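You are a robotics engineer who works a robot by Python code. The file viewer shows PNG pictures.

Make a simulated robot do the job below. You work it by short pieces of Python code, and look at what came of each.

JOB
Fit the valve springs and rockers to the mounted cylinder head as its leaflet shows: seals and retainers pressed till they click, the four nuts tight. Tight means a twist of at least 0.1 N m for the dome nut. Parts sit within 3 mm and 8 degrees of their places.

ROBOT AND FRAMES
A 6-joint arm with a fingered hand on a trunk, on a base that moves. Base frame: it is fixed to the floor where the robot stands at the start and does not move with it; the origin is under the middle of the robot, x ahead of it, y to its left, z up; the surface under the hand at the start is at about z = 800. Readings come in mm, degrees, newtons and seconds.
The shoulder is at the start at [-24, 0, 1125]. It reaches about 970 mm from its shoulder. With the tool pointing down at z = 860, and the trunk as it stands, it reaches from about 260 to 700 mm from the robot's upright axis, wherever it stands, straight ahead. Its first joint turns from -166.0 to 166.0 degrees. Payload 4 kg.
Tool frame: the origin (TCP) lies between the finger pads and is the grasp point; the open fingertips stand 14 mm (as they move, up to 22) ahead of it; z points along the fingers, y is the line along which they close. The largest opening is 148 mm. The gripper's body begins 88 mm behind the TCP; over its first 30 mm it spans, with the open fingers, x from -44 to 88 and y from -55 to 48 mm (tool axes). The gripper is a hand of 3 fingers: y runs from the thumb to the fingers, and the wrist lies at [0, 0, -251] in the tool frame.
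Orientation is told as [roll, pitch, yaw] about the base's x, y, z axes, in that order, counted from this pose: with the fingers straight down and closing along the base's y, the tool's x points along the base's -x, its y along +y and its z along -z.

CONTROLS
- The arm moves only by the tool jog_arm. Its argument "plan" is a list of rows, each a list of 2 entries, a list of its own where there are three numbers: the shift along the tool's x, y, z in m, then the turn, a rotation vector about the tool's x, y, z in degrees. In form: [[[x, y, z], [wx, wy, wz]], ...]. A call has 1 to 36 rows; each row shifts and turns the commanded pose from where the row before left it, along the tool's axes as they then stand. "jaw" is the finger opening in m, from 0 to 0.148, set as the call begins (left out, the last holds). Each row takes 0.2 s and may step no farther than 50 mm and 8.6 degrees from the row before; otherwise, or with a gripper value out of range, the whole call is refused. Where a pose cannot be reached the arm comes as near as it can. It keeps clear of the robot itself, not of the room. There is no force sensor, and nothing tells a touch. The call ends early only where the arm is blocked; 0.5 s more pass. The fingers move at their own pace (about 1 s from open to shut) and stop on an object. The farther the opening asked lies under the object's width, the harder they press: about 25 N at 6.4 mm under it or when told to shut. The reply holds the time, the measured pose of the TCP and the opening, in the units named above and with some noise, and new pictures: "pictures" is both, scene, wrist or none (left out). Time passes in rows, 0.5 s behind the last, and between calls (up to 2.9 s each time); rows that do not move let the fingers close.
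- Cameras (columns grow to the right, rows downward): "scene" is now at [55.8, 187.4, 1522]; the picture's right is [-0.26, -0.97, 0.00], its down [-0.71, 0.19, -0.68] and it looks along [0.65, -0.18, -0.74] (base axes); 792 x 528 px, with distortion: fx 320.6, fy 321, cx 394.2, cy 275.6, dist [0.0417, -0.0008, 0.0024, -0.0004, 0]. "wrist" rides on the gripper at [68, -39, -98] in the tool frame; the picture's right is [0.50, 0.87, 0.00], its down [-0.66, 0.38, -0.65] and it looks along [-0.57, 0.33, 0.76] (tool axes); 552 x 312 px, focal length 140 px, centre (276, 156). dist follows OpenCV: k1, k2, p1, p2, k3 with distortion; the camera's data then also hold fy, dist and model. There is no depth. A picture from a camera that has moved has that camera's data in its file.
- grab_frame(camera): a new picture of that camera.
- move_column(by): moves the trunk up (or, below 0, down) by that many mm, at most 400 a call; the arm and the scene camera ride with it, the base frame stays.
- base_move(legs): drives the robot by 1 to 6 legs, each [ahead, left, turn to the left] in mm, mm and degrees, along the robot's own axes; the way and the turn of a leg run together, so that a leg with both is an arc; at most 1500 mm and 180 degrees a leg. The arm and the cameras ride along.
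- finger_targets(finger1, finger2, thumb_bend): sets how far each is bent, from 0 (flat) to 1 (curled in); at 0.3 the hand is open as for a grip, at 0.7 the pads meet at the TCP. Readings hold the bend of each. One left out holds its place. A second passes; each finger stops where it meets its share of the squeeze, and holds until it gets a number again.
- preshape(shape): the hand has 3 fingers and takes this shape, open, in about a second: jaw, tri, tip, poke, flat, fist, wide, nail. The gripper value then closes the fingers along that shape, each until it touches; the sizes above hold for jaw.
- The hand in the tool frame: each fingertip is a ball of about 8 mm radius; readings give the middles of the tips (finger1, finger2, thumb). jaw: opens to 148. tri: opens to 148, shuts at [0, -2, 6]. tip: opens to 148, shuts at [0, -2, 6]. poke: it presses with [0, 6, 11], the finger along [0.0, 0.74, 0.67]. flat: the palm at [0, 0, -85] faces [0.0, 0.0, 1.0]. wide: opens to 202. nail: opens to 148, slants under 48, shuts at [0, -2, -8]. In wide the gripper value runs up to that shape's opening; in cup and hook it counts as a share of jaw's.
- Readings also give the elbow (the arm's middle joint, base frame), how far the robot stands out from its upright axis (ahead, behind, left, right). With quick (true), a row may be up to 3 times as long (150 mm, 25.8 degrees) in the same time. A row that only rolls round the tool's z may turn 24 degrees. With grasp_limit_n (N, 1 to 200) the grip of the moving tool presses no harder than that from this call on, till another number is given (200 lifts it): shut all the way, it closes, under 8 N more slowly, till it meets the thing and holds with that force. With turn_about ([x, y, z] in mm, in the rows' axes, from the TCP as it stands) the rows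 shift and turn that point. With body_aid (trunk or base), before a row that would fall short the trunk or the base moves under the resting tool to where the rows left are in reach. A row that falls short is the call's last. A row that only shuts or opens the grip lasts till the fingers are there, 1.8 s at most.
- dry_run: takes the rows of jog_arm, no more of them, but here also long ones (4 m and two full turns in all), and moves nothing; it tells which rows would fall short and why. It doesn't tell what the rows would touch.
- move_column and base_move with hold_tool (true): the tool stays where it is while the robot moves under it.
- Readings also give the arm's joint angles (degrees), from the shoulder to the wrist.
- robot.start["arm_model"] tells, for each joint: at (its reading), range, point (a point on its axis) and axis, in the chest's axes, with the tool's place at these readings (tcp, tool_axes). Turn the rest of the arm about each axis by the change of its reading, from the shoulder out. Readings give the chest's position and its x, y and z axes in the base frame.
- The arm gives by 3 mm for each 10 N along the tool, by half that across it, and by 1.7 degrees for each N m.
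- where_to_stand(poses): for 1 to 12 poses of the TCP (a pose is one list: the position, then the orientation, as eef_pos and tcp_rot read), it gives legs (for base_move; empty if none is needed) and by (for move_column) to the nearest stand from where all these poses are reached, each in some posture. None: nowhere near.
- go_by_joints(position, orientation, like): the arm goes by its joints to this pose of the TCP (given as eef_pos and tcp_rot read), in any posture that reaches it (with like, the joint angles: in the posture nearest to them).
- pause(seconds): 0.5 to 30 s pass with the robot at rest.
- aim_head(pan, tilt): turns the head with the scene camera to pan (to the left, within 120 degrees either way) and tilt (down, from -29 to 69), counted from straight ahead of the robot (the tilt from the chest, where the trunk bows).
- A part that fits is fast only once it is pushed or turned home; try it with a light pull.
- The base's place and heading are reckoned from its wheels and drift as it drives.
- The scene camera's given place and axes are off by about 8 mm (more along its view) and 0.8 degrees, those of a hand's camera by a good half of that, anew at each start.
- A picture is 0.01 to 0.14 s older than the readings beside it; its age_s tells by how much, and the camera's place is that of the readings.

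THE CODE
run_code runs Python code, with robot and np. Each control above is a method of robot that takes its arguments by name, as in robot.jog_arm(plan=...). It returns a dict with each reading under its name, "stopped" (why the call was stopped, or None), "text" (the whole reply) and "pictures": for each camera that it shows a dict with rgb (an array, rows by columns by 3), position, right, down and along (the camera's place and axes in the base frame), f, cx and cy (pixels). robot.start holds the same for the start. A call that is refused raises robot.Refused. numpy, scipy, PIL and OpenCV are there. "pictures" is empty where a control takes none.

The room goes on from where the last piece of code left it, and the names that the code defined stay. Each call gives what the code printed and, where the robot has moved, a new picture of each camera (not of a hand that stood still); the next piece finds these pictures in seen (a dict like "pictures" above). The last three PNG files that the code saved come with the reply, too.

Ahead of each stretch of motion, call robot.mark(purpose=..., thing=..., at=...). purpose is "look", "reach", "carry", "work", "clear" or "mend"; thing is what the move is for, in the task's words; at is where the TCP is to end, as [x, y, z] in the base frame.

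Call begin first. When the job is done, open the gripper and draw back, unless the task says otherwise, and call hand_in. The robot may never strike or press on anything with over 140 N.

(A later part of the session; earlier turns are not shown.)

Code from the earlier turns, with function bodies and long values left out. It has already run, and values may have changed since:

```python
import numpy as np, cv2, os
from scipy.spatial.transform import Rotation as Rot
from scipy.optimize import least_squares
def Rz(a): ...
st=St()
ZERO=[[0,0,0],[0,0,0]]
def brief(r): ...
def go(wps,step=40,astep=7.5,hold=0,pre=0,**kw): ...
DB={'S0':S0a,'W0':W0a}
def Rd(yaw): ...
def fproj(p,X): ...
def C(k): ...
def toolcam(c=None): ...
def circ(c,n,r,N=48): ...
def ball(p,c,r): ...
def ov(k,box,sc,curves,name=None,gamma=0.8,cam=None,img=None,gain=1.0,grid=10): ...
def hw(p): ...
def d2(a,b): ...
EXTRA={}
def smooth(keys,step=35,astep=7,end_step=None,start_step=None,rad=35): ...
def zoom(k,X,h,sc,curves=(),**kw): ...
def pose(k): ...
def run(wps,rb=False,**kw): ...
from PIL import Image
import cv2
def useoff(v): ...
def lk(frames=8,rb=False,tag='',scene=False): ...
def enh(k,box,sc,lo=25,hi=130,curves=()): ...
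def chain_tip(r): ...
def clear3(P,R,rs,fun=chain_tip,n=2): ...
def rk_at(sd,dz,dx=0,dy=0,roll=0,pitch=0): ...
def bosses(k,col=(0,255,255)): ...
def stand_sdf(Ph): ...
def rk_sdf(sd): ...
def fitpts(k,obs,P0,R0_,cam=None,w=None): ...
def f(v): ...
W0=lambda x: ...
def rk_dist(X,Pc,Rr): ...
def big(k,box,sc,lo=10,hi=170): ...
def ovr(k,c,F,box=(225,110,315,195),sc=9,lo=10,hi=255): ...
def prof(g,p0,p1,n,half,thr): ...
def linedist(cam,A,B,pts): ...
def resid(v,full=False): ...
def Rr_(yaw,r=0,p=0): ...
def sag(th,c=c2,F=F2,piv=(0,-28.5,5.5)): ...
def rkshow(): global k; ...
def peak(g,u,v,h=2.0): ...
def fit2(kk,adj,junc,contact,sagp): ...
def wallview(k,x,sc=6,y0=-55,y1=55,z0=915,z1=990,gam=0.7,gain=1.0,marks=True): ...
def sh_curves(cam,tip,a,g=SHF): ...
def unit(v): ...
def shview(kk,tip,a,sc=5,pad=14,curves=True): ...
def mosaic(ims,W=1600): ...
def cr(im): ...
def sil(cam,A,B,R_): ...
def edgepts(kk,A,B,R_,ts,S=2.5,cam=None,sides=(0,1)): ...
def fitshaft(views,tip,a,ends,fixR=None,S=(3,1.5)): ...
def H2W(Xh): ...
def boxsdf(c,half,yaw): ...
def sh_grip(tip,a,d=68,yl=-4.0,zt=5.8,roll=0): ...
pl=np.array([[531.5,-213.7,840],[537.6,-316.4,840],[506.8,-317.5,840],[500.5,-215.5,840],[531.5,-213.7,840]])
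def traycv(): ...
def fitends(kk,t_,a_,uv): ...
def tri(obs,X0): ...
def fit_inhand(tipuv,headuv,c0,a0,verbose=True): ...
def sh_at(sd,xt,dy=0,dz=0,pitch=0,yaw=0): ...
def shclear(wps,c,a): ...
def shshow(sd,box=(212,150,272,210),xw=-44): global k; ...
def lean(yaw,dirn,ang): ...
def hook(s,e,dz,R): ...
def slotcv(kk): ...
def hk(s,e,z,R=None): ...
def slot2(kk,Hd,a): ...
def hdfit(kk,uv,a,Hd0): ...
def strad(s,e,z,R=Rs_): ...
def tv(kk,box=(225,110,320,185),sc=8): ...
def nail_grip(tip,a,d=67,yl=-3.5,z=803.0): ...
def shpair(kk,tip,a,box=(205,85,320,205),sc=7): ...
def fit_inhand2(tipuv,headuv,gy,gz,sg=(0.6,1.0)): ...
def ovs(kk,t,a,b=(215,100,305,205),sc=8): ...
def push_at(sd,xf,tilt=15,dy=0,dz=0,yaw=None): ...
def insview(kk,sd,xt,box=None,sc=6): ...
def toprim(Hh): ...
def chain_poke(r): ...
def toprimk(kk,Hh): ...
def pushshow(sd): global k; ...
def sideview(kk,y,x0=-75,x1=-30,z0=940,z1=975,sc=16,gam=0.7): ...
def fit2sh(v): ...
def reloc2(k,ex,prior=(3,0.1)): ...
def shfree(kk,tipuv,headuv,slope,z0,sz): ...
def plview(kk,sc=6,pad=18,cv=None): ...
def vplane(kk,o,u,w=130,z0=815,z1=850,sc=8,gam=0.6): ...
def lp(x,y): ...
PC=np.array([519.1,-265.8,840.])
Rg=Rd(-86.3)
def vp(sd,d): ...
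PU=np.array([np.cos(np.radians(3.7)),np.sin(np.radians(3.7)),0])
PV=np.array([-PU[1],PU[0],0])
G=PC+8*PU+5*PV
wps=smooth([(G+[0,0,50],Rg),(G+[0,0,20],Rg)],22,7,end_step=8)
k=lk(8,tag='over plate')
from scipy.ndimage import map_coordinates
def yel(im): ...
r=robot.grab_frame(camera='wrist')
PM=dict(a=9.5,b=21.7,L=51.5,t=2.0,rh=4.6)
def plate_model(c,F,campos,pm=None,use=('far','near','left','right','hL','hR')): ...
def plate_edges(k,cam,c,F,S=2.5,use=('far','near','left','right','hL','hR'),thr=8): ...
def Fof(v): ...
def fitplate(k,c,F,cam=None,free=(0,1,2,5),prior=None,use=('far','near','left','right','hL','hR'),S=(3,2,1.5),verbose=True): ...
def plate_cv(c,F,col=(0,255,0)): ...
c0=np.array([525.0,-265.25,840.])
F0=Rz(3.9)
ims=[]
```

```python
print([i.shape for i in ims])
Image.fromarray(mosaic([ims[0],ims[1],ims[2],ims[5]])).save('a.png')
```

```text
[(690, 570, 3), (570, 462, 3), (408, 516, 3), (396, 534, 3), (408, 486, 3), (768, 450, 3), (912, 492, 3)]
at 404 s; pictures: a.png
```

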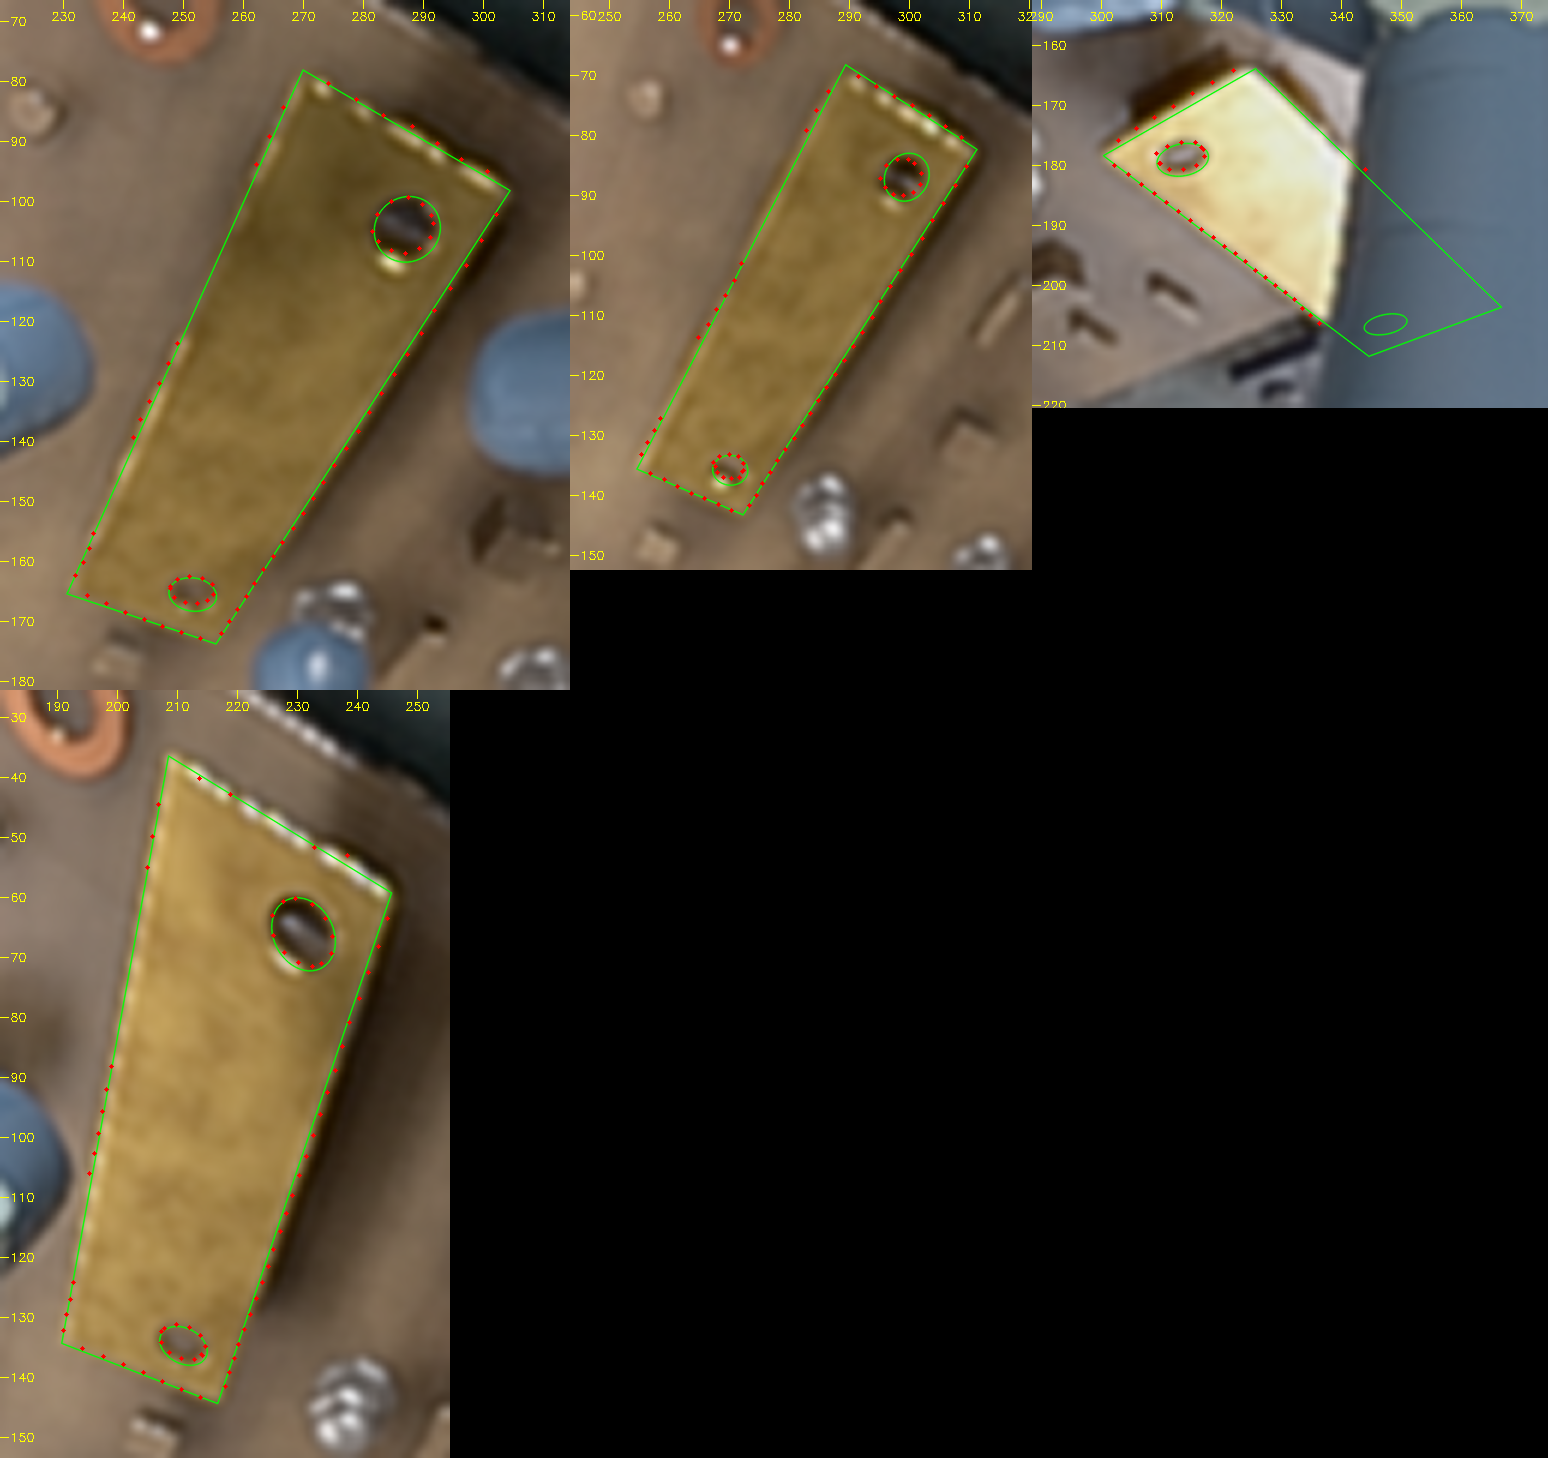

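```python
KS=['W218','W217','W145','W146']; fits={kk:fitplate(kk,c0,F0,verbose=False)[:2] for kk in KS}
Es={kk:plate_edges(kk,C(kk),*fits[kk],1.5) for kk in KS}
def fj(v):
    pm=dict(a=v[0],b=v[1],L=v[2],rh=v[3],t=2.0); out=[]
    for j,kk in enumerate(KS):
        w=v[4+4*j:8+4*j]; c,F=fits[kk]; E=Es[kk]
        pts,_,lab=plate_model(c+w[:3],F@Rz(w[3]),C(kk)['position'],pm); idx=[e[0] for e in E]
        out.append(((fproj(C(kk),pts[idx])-np.array([e[1] for e in E]))*np.array([e[2] for e in E])).sum(1))
    return np.concatenate(out)
o=least_squares(fj,np.r_[9.5,21.7,51.5,4.6,np.zeros(16)],loss='soft_l1',f_scale=0.3); print(o.x[:4],np.median(abs(o.fun)))
PM.update(a=o.x[0],b=o.x[1],L=o.x[2],rh=o.x[3])
for j,kk in enumerate(KS): print(kk,fits[kk][0]+o.x[4+4*j:7+4*j],np.degrees(np.arctan2(fits[kk][1][1,0],fits[kk][1][0,0]))+o.x[7+4*j])
c,F,e=fitplate('W218',c0,F0); P,R=pose('W218'); print('plate in tool',R.T@(c-P),'world',c,P)
```

```text
[10.36 21.55 51.75  4.46] 0.15041245755732593
W218 [ 525.15 -266.63  840.41] 4.841669775125432
W217 [ 525.38 -265.84  838.38] 4.767788677231367
W145 [ 524.23 -266.39  838.65] 3.6612557489755653
W146 [ 523.64 -266.16  837.69] 3.842408121021011
W218 d [ 0.15 -1.39  0.42  0.    0.    0.93] n 76 {'far': (25, 0.1), 'near': (13, 0.09), 'left': (7, -0.19), 'right': (7, -0.01), 'hL': (12, 0.15), 'hR': (12, -0.11)} mad 0.2 sd [0.09 0.12 0.22 0.1 ]
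plate in tool [-5.17 -1.75 18.97] world [ 525.15 -266.64  840.42] [ 526.56 -261.37  859.39]
at 404 s; pictures: none, as the robot has not moved
```

```python
useoff([1.8,-2.17,4.19])
Rg=Rd(-85.1); G=c+F@[3.0,6.0,-4.6]; print(G,st.P)
wps=smooth([(G+[0,0,10],Rg),(G,Rg)],9,7,end_step=4,rad=5)
run(wps)
k=lk(8,tag='at plate')
c2,F2,e=fitplate(k,c,F); P,R=pose(k); print('plate in tool',R.T@(c2-P))
Image.fromarray(ov(k,(170,50,400,230),6.5,plate_cv(c2,F2),grid=10)).save('a.png')
```

```text
[ 527.64 -260.41  835.82] [ 526.56 -261.36  859.39]
t 405.0 pos [529.6, -263.4, 835.8] rot [0.0, 0.1, -85.3] w 53.2 stop None | err [ 1.96 -2.99 -0.02] aerr [ 0.1   0.01 -0.2 ] | q [25.5, 50.5, 0.0, 76.0, 4.5, 46.7, -33.1]
  tips [[30.1, 16.6, -4.4], [-30.1, 16.4, -4.5], [-0.2, -34.4, -4.0]] [0.58, 0.58, 0.48]
  loc W219 [-0.27  1.2  -0.67  0.03 -0.01 -0.02] n {'table': 1} med 0.16 sd [0.65 0.59 0.69]
  true [ 527.72 -261.25  835.07] true-cmd [ 0.08 -0.83 -0.74] [ 0.01  0.09 -0.14]
  raw offset [ 1.88 -3.    3.45] at plate
W219 d [-0.08  0.56 -0.54  0.    0.    0.04] n 73 {'far': (22, 0.1), 'near': (13, 0.2), 'left': (7, -0.01), 'right': (7, -0.2), 'hL': (12, -0.1), 'hR': (12, -0.2)} mad 0.2 sd [0.09 0.09 0.17 0.11]
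plate in tool [-4.6  -3.04 -4.8 ]
at 405 s; pictures: scene, wrist, a.png
```

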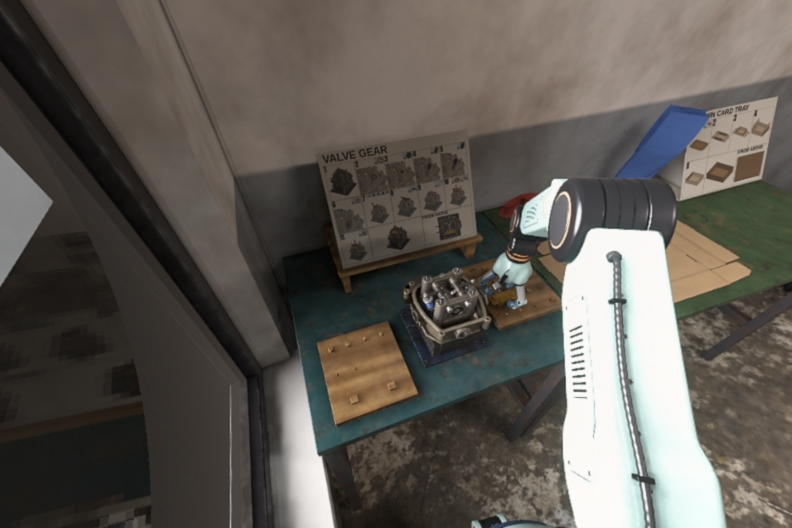

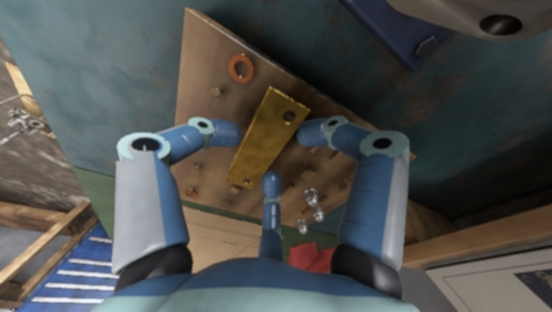

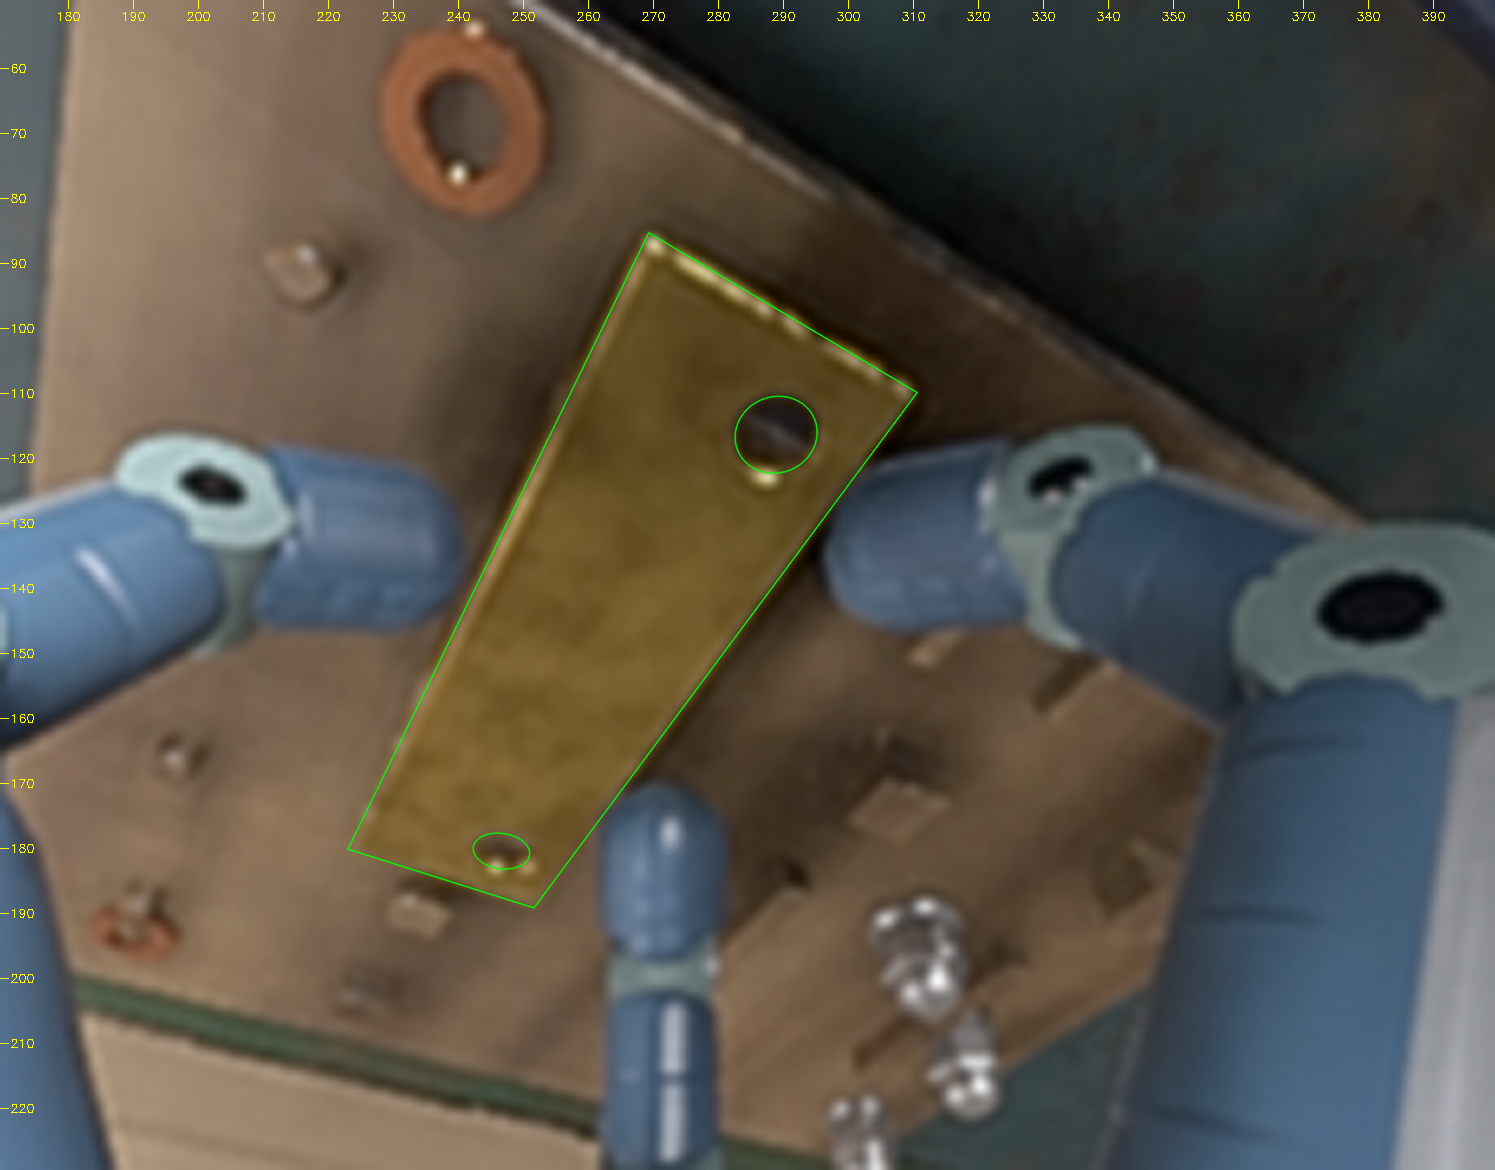

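```python
r=robot.jog_arm(plan=[ZERO],jaw=0.0,grasp_limit_n=5); st.last=r; brief(r); print(r['fingertips'],r['bend'])
k=lk(6,tag='plate pinched')
def plate_tool(k,ct,Ft,free=(0,1,2,3,4,5),prior=(5,5,5,5,5,5),**kw):
    return fitplate(k,ct,Ft,cam=toolcam(),free=free,prior=prior,**kw)
ct0=R.T@(c2-P); Ft0=R.T@F2
ct,Ft,e=plate_tool(k,ct0,Ft0); print(ct,Ft)
Image.fromarray(ov(k,(170,50,400,230),6.5,plate_cv(ct,Ft),grid=10,cam=toolcam())).save('a.png')
```

```text
t 406.1 pos [529.9, -263.3, 836.0] rot [0.0, 0.1, -85.3] w 38.3 stop None | err [ 2.26 -2.89  0.18] aerr [ 0.1   0.01 -0.2 ] | q [25.4, 50.5, 0.0, 75.9, 4.5, 46.8, -33.1]
[[18.9, 10.8, -7.6], [-18.8, 10.6, -8.8], [0.4, -33.4, -6.4]] [0.67, 0.67, 0.43]
  loc W220 [-0.22  1.06 -0.6   0.02 -0.01 -0.02] n {'table': 1} med 0.13 sd [0.65 0.59 0.69]
  true [ 528.14 -261.19  835.33] true-cmd [ 0.5  -0.77 -0.49] [ 0.    0.11 -0.13]
  raw offset [ 2.3  -2.94  3.7 ] plate pinched
W220 d [ 0.11 -1.34  0.2   0.39 -1.01 -0.12] n 65 {'far': (16, -0.06), 'near': (11, -0.01), 'left': (7, -0.01), 'right': (7, 0.01), 'hL': (12, -0.1), 'hR': (12, -0.08)} mad 0.12 sd [0.15 0.1  0.28 0.25 0.88 0.11]
[-4.49 -4.38 -4.6 ] [[-0.    1.   -0.01]
 [ 1.   -0.   -0.02]
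 [-0.02 -0.01 -1.  ]]
at 406 s; pictures: scene, wrist, a.png
```

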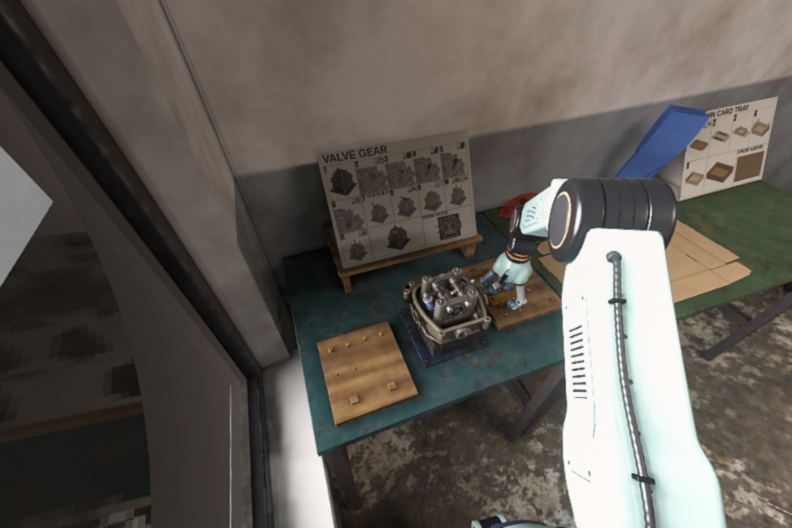

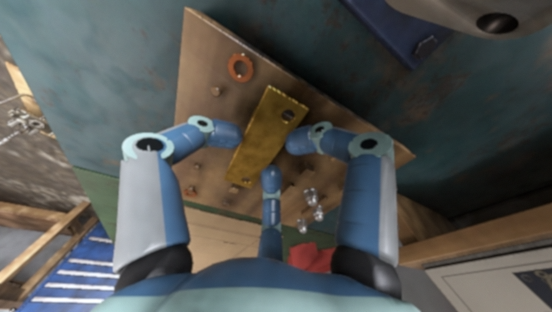

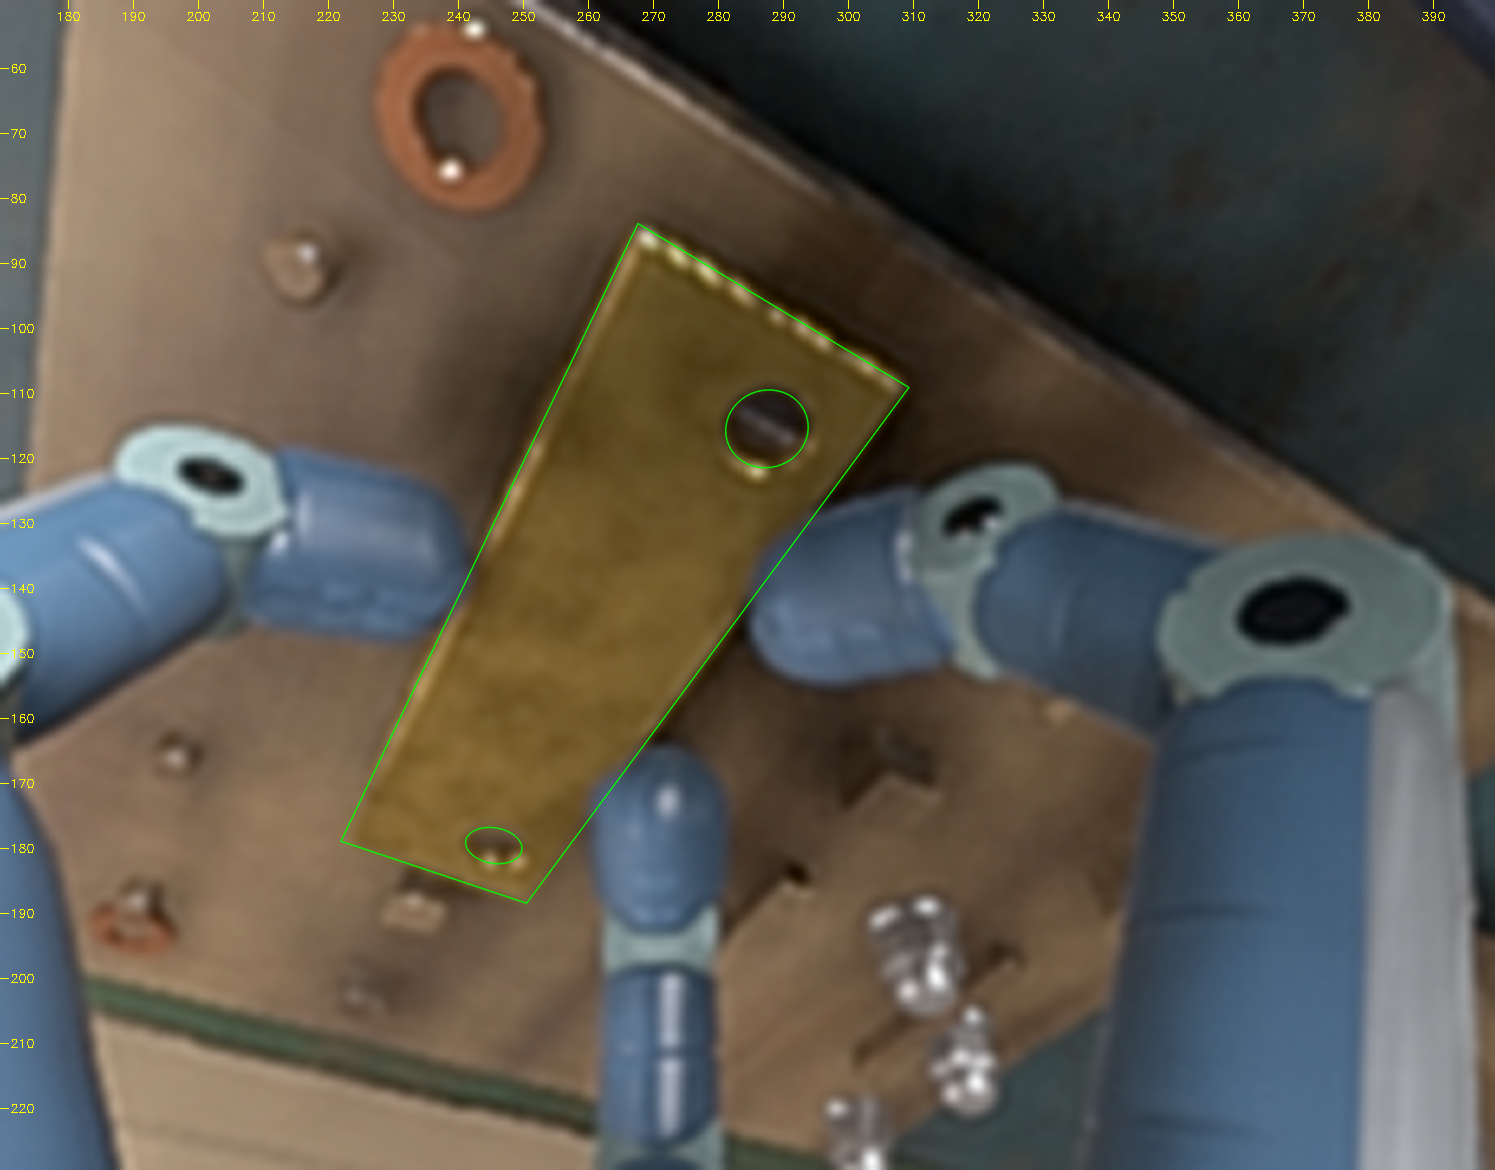

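```python
EXTRA.pop('plate',None)
robot.mark(purpose='carry',thing='yellow plate',at=list(hw([-33,4.5,971])))
r=go([(st.P+[0,0,3],Rg,50),(st.P+[0,0,8],Rg,50),(st.P+[0,0,15],Rg,50)],50,8.5,pre=1,jaw=0.0,grasp_limit_n=9); print(r['fingertips'],r['bend'])
k=lk(6,tag='plate lifted')
ct,Ft,e=plate_tool(k,ct,Ft); print(ct,Ft)
Image.fromarray(ov(k,(170,50,400,230),6.5,plate_cv(ct,Ft),grid=10,cam=toolcam())).save('a.png')
```

```text
t 407.4 pos [529.0, -261.8, 850.1] rot [0.0, 0.1, -85.3] w 29.8 stop None | err [ 1.36 -1.39 -0.72] aerr [ 0.1   0.01 -0.2 ] | q [25.4, 48.9, 0.0, 76.4, 4.4, 47.9, -32.9]
[[12.8, 8.5, -9.4], [-6.5, 2.3, -10.1], [0.1, -29.7, -7.7]] [0.72, 0.75, 0.5]
  loc W221 [ 0.37  1.11 -1.09  0.03 -0.02 -0.01] n {'table': 1} med 0.24 sd [0.64 0.6  0.73]
  true [ 528.38 -259.37  851.06] true-cmd [0.74 1.04 0.24] [-0.01 -0.01 -0.17]
  raw offset [ 2.54 -1.13  4.43] plate lifted
W221 d [ 2.73  2.39 -2.47  1.95 -5.95 -1.87] n 8 {'far': (1, 0.17), 'left': (5, 0.07), 'hR': (2, -0.25)} mad 0.17 sd [1.48 2.11 3.84 3.87 8.32 1.98]
[-1.76 -1.99 -7.07] [[-0.04  1.   -0.04]
 [ 0.99  0.03 -0.12]
 [-0.12 -0.04 -0.99]]
at 409 s; pictures: scene, wrist, a.png
```

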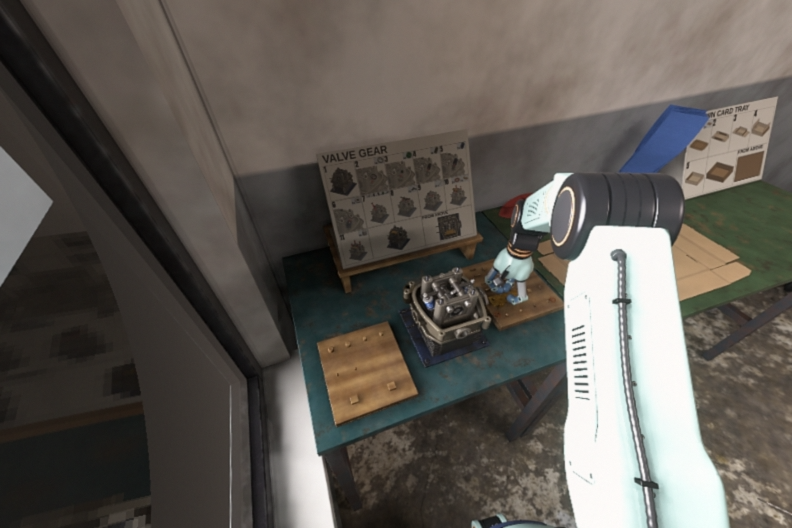

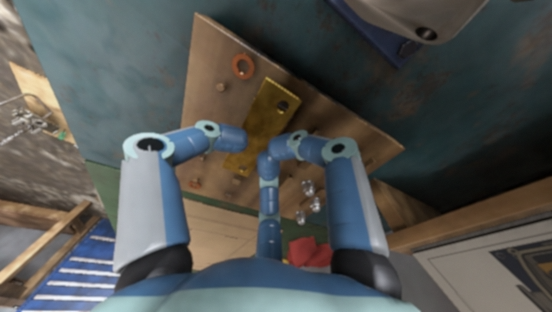

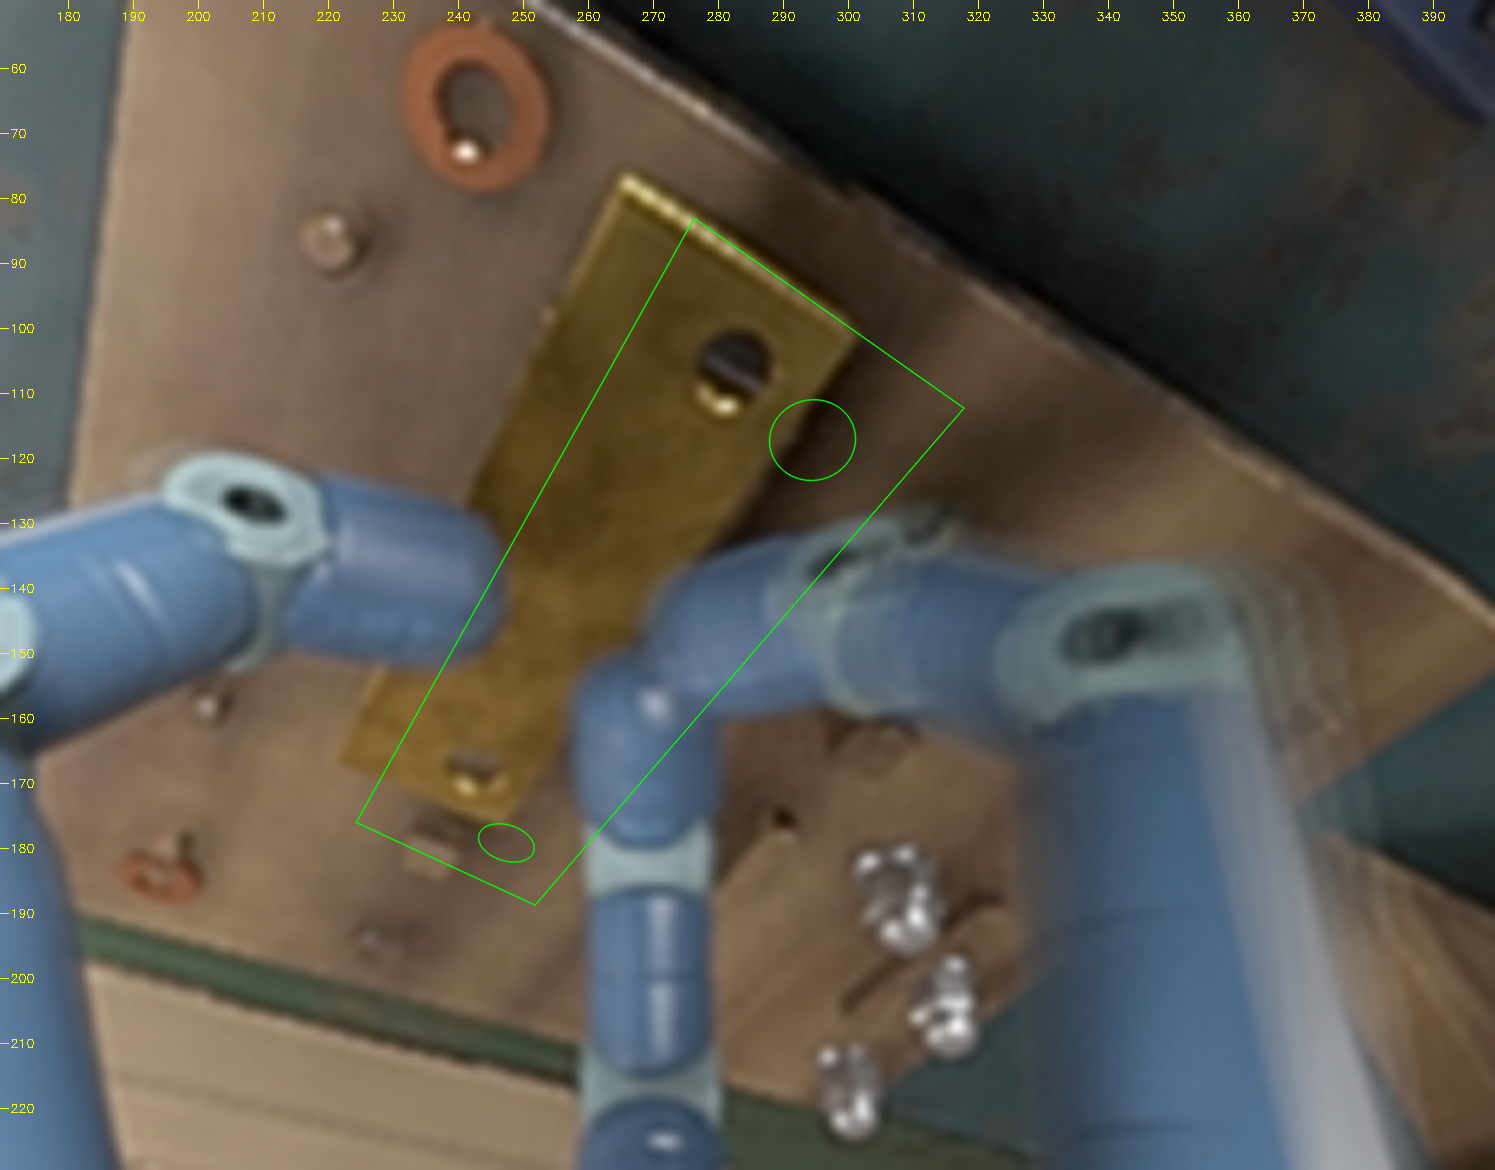

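```python
k=lk(8,tag='after miss'); P,R=pose(k)
cA,FA,e=fitplate(k,c2+[-5,0,0],F2,S=(5,3,2,1.5),free=(0,1,2,3,4,5),prior=(9,9,9,3,3,9)); print(cA,np.degrees(Rot.from_matrix(FA).as_rotvec()))
a=ov(k,(170,50,400,230),4,plate_cv(cA,FA),grid=10)
cam=toolcam(); t=DB['W220']['state']['fingertips']
b=ov('W220',(190,80,340,210),6,[ball(cam,np.array(x),8) for x in t],cam=cam)
t=DB['W219']['state']['fingertips']
b2=ov('W219',(190,80,340,210),4,[ball(cam,np.array(x),8) for x in t],cam=cam)
Image.fromarray(mosaic([a,b2,b])).save('a.png')
```

```text
loc W222 [ 0.35  1.12 -1.09  0.03 -0.02 -0.01] n {'table': 1} med 0.25 sd [0.64 0.6  0.73]
  true [ 528.39 -259.37  851.04] true-cmd [0.75 1.04 0.22] [-0.01 -0.01 -0.17]
  raw offset [ 2.55 -1.13  4.41] after miss
W222 d [ 0.03  0.93  0.64 -0.13 -2.49 -2.13] n 57 {'far': (11, -0.1), 'near': (8, -0.16), 'left': (7, 0.09), 'right': (7, -0.0), 'hL': (12, 0.15), 'hR': (12, -0.2)} mad 0.19 sd [0.12 0.15 0.36 0.33 0.97 0.12]
[ 520.11 -265.16  840.51] [-0.02 -2.49  2.75]
at 413 s; pictures: a.png
```

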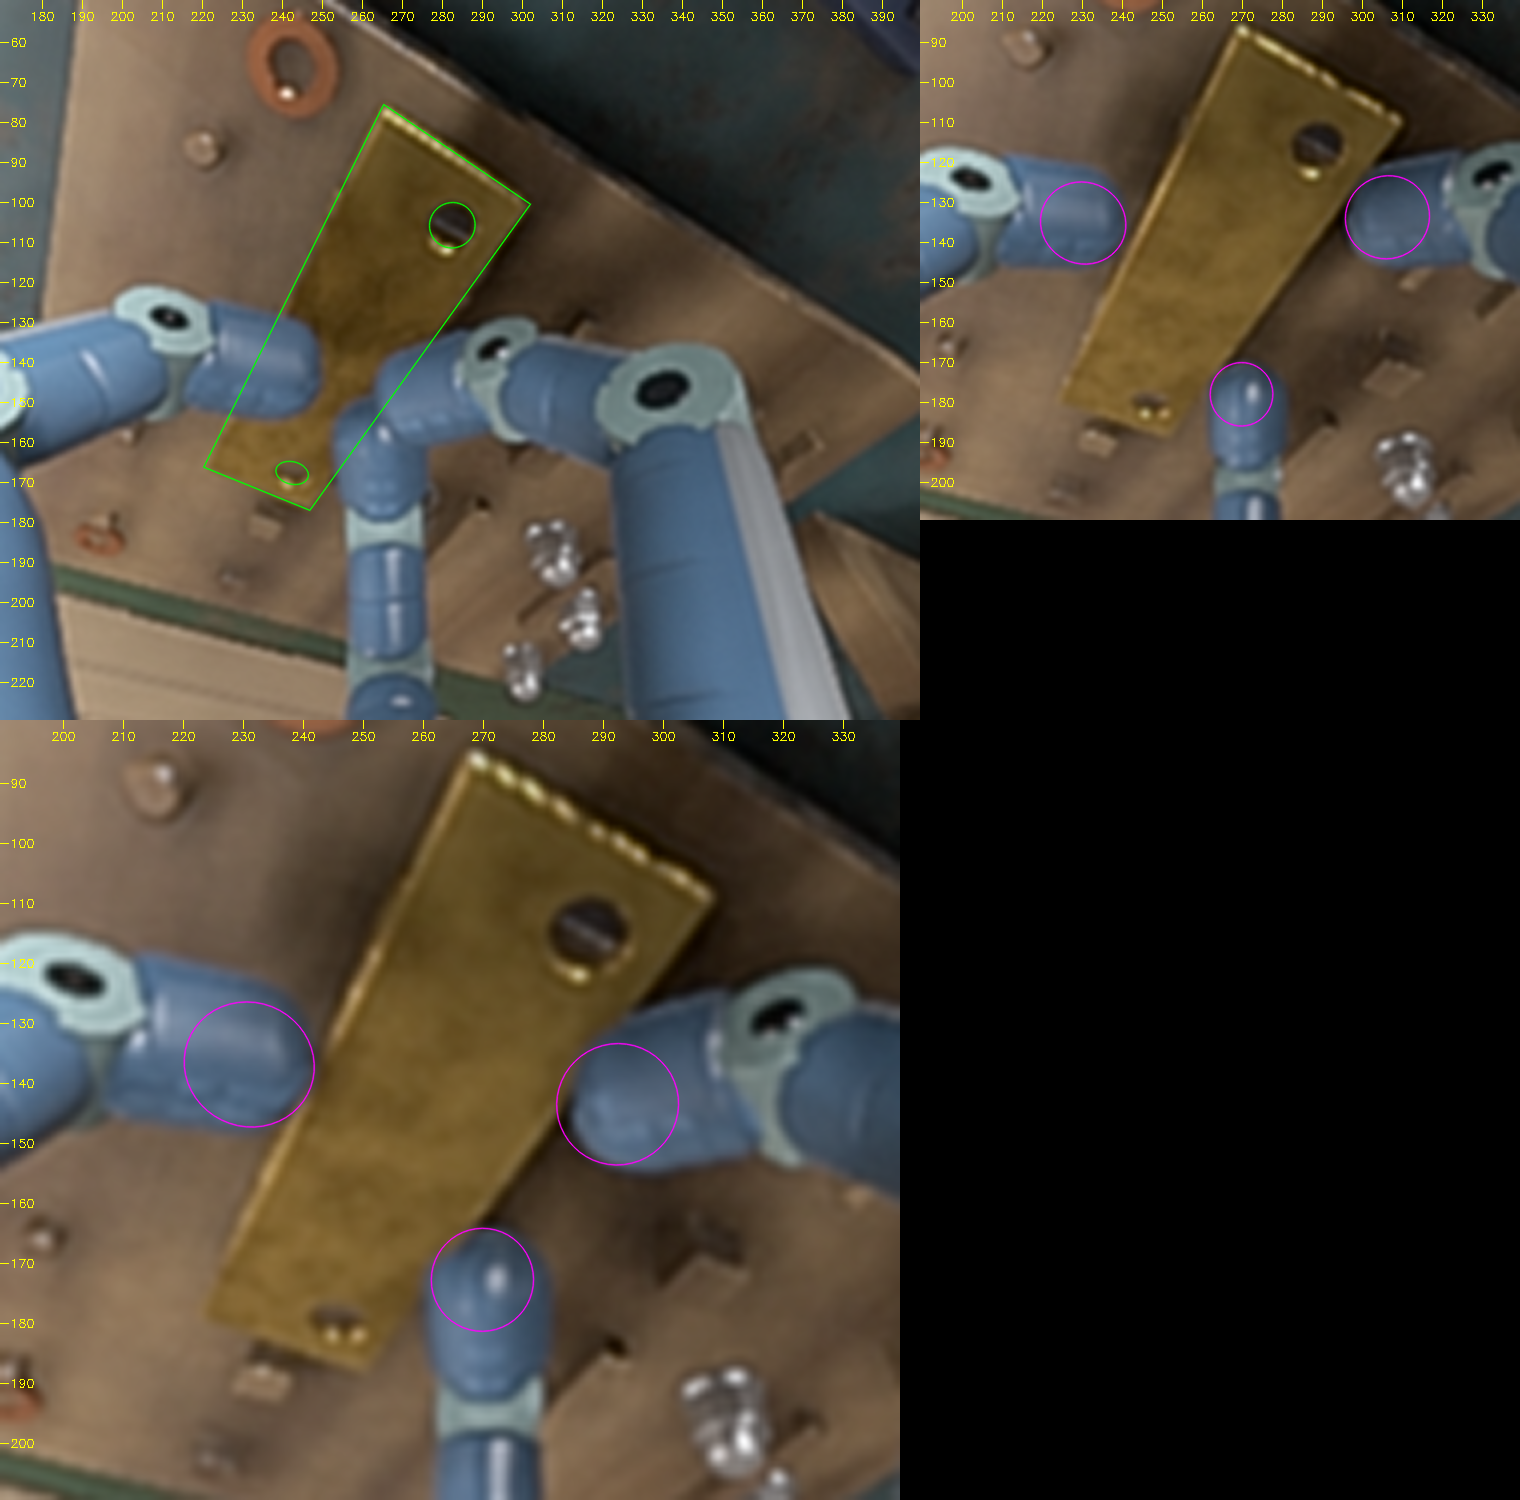

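```python
a=enh('W222',(255,85,315,150),12,10,120); b=enh('W219',(262,95,322,160),12,10,120)
c_=enh('W222',(215,150,275,195),12,30,150); d_=enh('W218',(225,135,285,185),12,20,150)
Image.fromarray(mosaic([a,b,c_,d_])).save('a.png')
k=lk(8,tag='after miss',scene=True)
Image.fromarray(mosaic([zoom('S'+k[1:],PC,30,12,[]),zoom('S217',PC,30,12,[])])).save('b.png')
```

```text
loc W223 [ 0.36  1.12 -1.1   0.03 -0.02 -0.01] n {'table': 1} med 0.25 sd [0.64 0.6  0.73]
  true [ 528.4  -259.37  851.04] true-cmd [0.76 1.04 0.22] [-0.01 -0.01 -0.17]
  raw offset [ 2.56 -1.13  4.41] after miss
at 418 s; pictures: a.png, b.png
```

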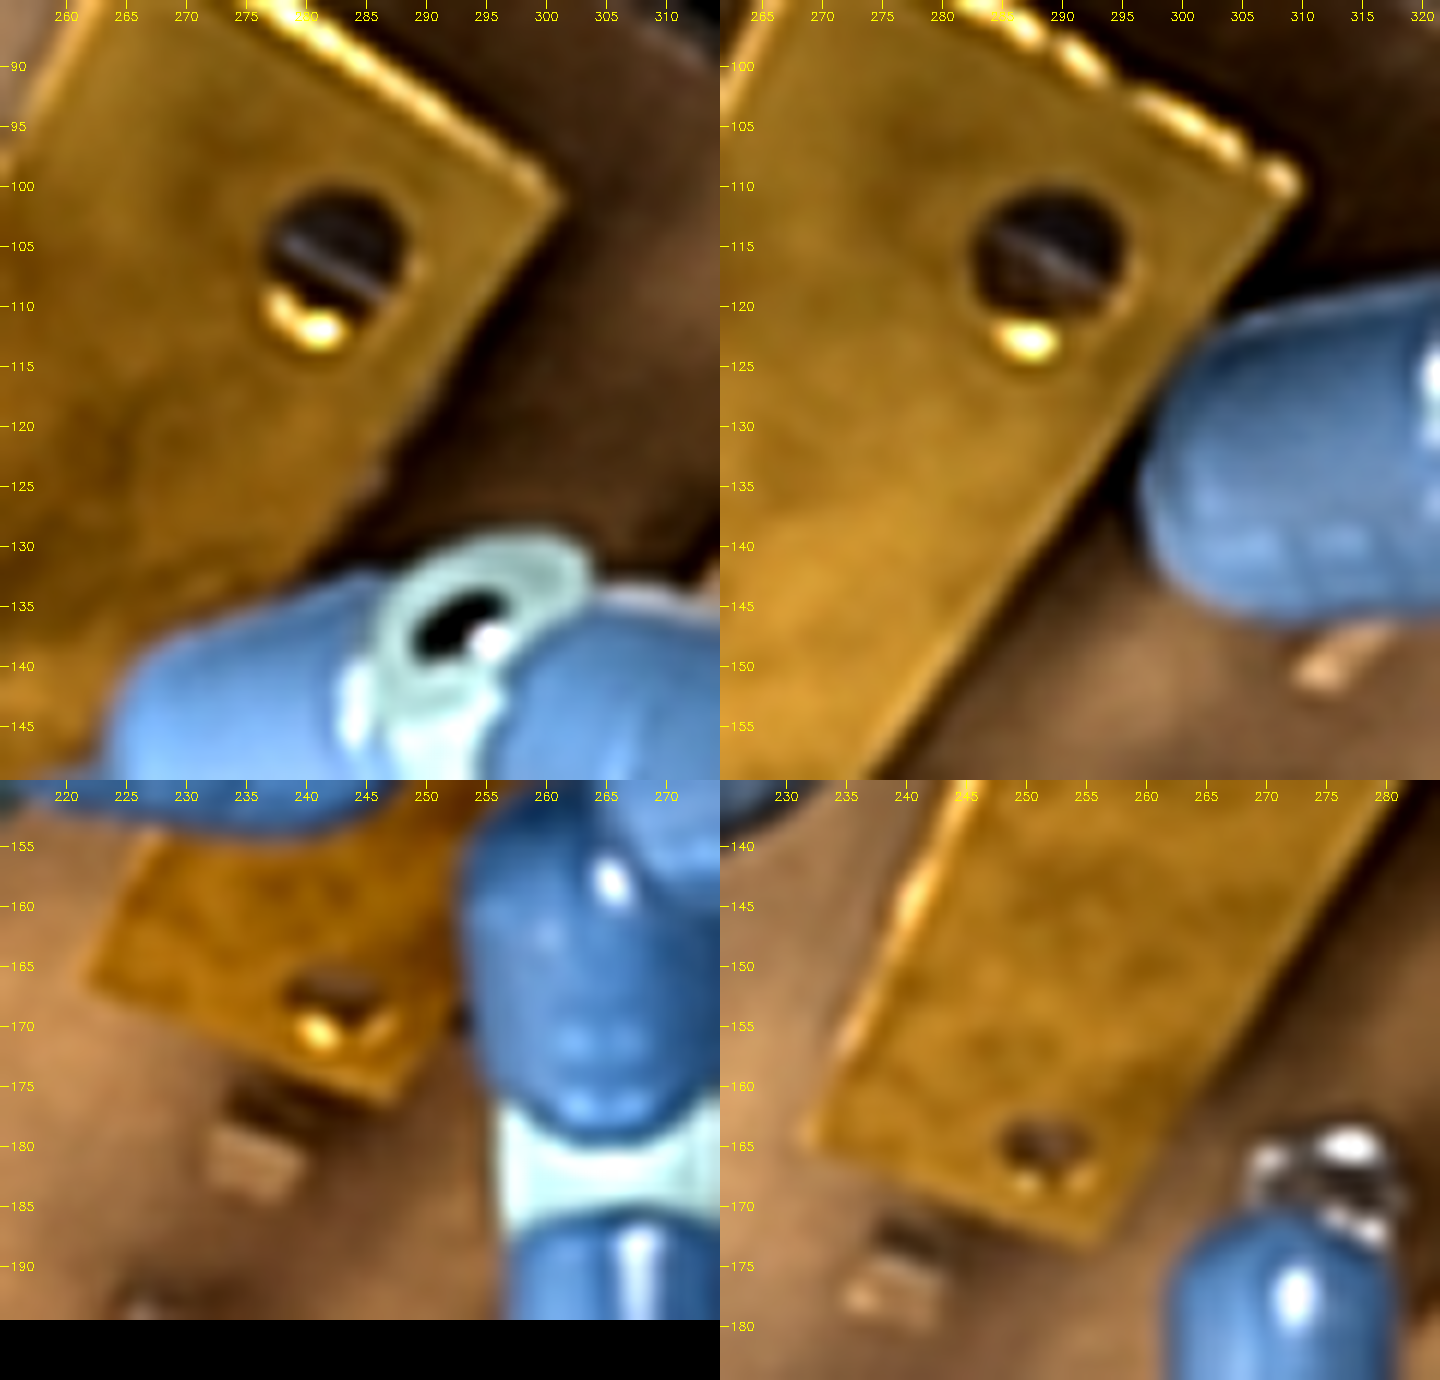

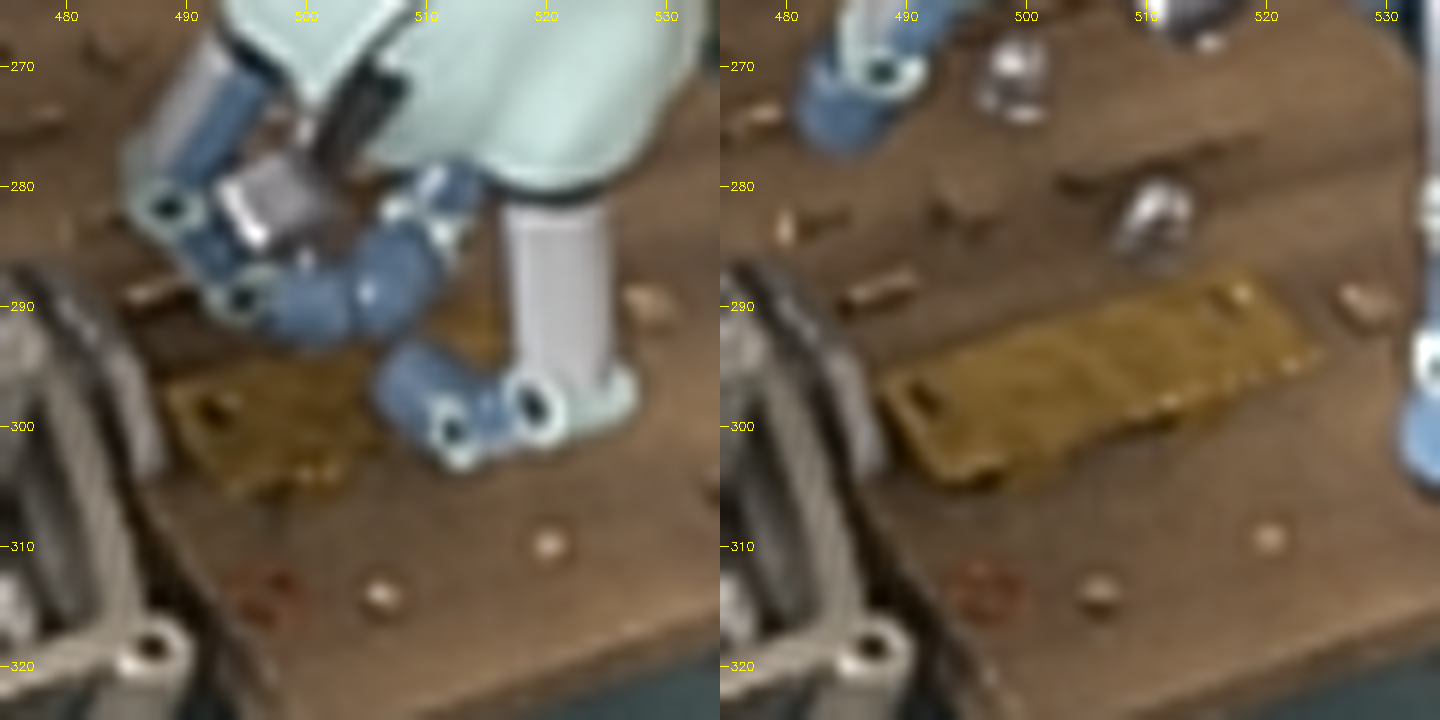

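```python
NUT={1:np.array([563.2,-313.4]),2:np.array([618.5,-305.6]),3:np.array([655.9,-332.6]),4:np.array([658.,-374])}
def nutsdf(xy):
    def f(Xh):
        W=H2W(Xh); return d2(np.hypot(W[:,0]-xy[0],W[:,1]-xy[1])-3,W[:,2]-838)-5
    return f
for i in NUT: EXTRA['n%d'%i]=nutsdf(NUT[i])
cO=np.array([525.1,-266.1,840.0]); FO=Rz(4.8)
for z in (864,868,872):
    print(z,[clear3(np.r_[cO[:2]+[0,1],z],Rg,(r_,r_,r_),chain_tip,2) for r_ in (82,63)])
print(clear3(cO+FO@[0,1.5,4.0],Rg,(38.5,)*3,chain_tip,3))
```

```text
864 [[(12.8, 'rtray', 'f1l2'), (14.0, 'n1', 'f1l2')], [(7.2, 'n1', 'f1l2'), (7.2, 'rtray', 'f1l2')]]
868 [[(15.9, 'rtray', 'f1l2'), (17.1, 'n1', 'f1l2')], [(11.2, 'n1', 'f1l2'), (11.2, 'rtray', 'f1l2')]]
872 [[(19.2, 'rtray', 'f1l2'), (20.4, 'n1', 'f1l2')], [(15.2, 'n1', 'f1l2'), (15.2, 'rtray', 'f1l2')]]
[(4.2, 'rtray', 'f1l2'), (6.6, 'n1', 'f1l2'), (9.0, 'traybox', 'f0l2')]
at 418 s; pictures: none, as the robot has not moved
```

```python
useoff([2.55,-1.13,4.4])
G=cO+FO@[0,1.5,4.0]
robot.mark(purpose='mend',thing='yellow plate',at=list(G))
run([(np.r_[G[:2],866],Rg,50)],jaw=0.04,grasp_limit_n=200)
r=robot.preshape(shape='tip'); st.last=r
useoff([1.9,-2.6,3.6])
r=go([(G+[0,0,12],Rg,50),(G+[0,0,5],Rg,50),(G,Rg,50)],50,8.5,pre=1,jaw=0.062); print(r['fingertips'],r['bend'])
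k=lk(8,tag='at plate 2'); P,R=pose(k)
cB,FB,e=fitplate(k,cA,FA,S=(3,2,1.5),free=(0,1,2,3,4,5),prior=(9,9,9,3,3,9)); print(cB,np.degrees(Rot.from_matrix(FB).as_rotvec()),'in tool',R.T@(cB-P))
Image.fromarray(ov(k,(170,50,400,230),6.5,plate_cv(cB,FB),grid=10)).save('a.png')
```

```text
t 418.8 pos [524.4, -266.3, 866.4] rot [0.0, 0.1, -85.3] w 35.1 stop None | err [-0.57 -1.69  0.4 ] aerr [ 0.1   0.01 -0.2 ] | q [26.1, 47.1, 0.0, 77.2, 4.5, 48.9, -33.6]
  tips [[15.4, 8.0, -9.6], [-14.3, 5.8, -9.5], [0.2, -26.9, -8.1]] [0.71, 0.71, 0.51]
t 422.5 pos [526.0, -267.3, 841.9] rot [0.0, 0.1, -85.3] w 62.3 stop None | err [ 1.03 -2.69 -2.1 ] aerr [ 0.1   0.01 -0.2 ] | q [25.9, 49.6, 0.0, 76.3, 4.5, 47.3, -33.5]
[[33.3, 18.7, 6.6], [-33.7, 18.9, 6.4], [0.2, -39.2, 6.0]] [0.54, 0.53, 0.53]
  loc W224 [-0.63  0.86 -0.04  0.01  0.01 -0.02] n {'table': 1} med 0.09 sd [0.64 0.57 0.72]
  true [ 525.39 -265.29  843.19] true-cmd [ 0.42 -0.69 -0.81] [-0.01  0.13 -0.24]
  raw offset [ 2.32 -3.29  2.79] at plate 2
W224 d [-0.75 -0.82 -1.36 -0.03  1.62 -0.24] n 75 {'far': (25, -0.19), 'near': (13, -0.03), 'left': (7, 0.11), 'right': (7, -0.11), 'hL': (12, 0.1), 'hR': (11, -0.32)} mad 0.2 sd [0.1  0.13 0.3  0.32 1.03 0.12]
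[ 519.36 -265.98  839.15] [-0.09 -0.88  2.5 ] in tool [-0.2  -6.06  4.06]
at 423 s; pictures: scene, wrist, a.png
```

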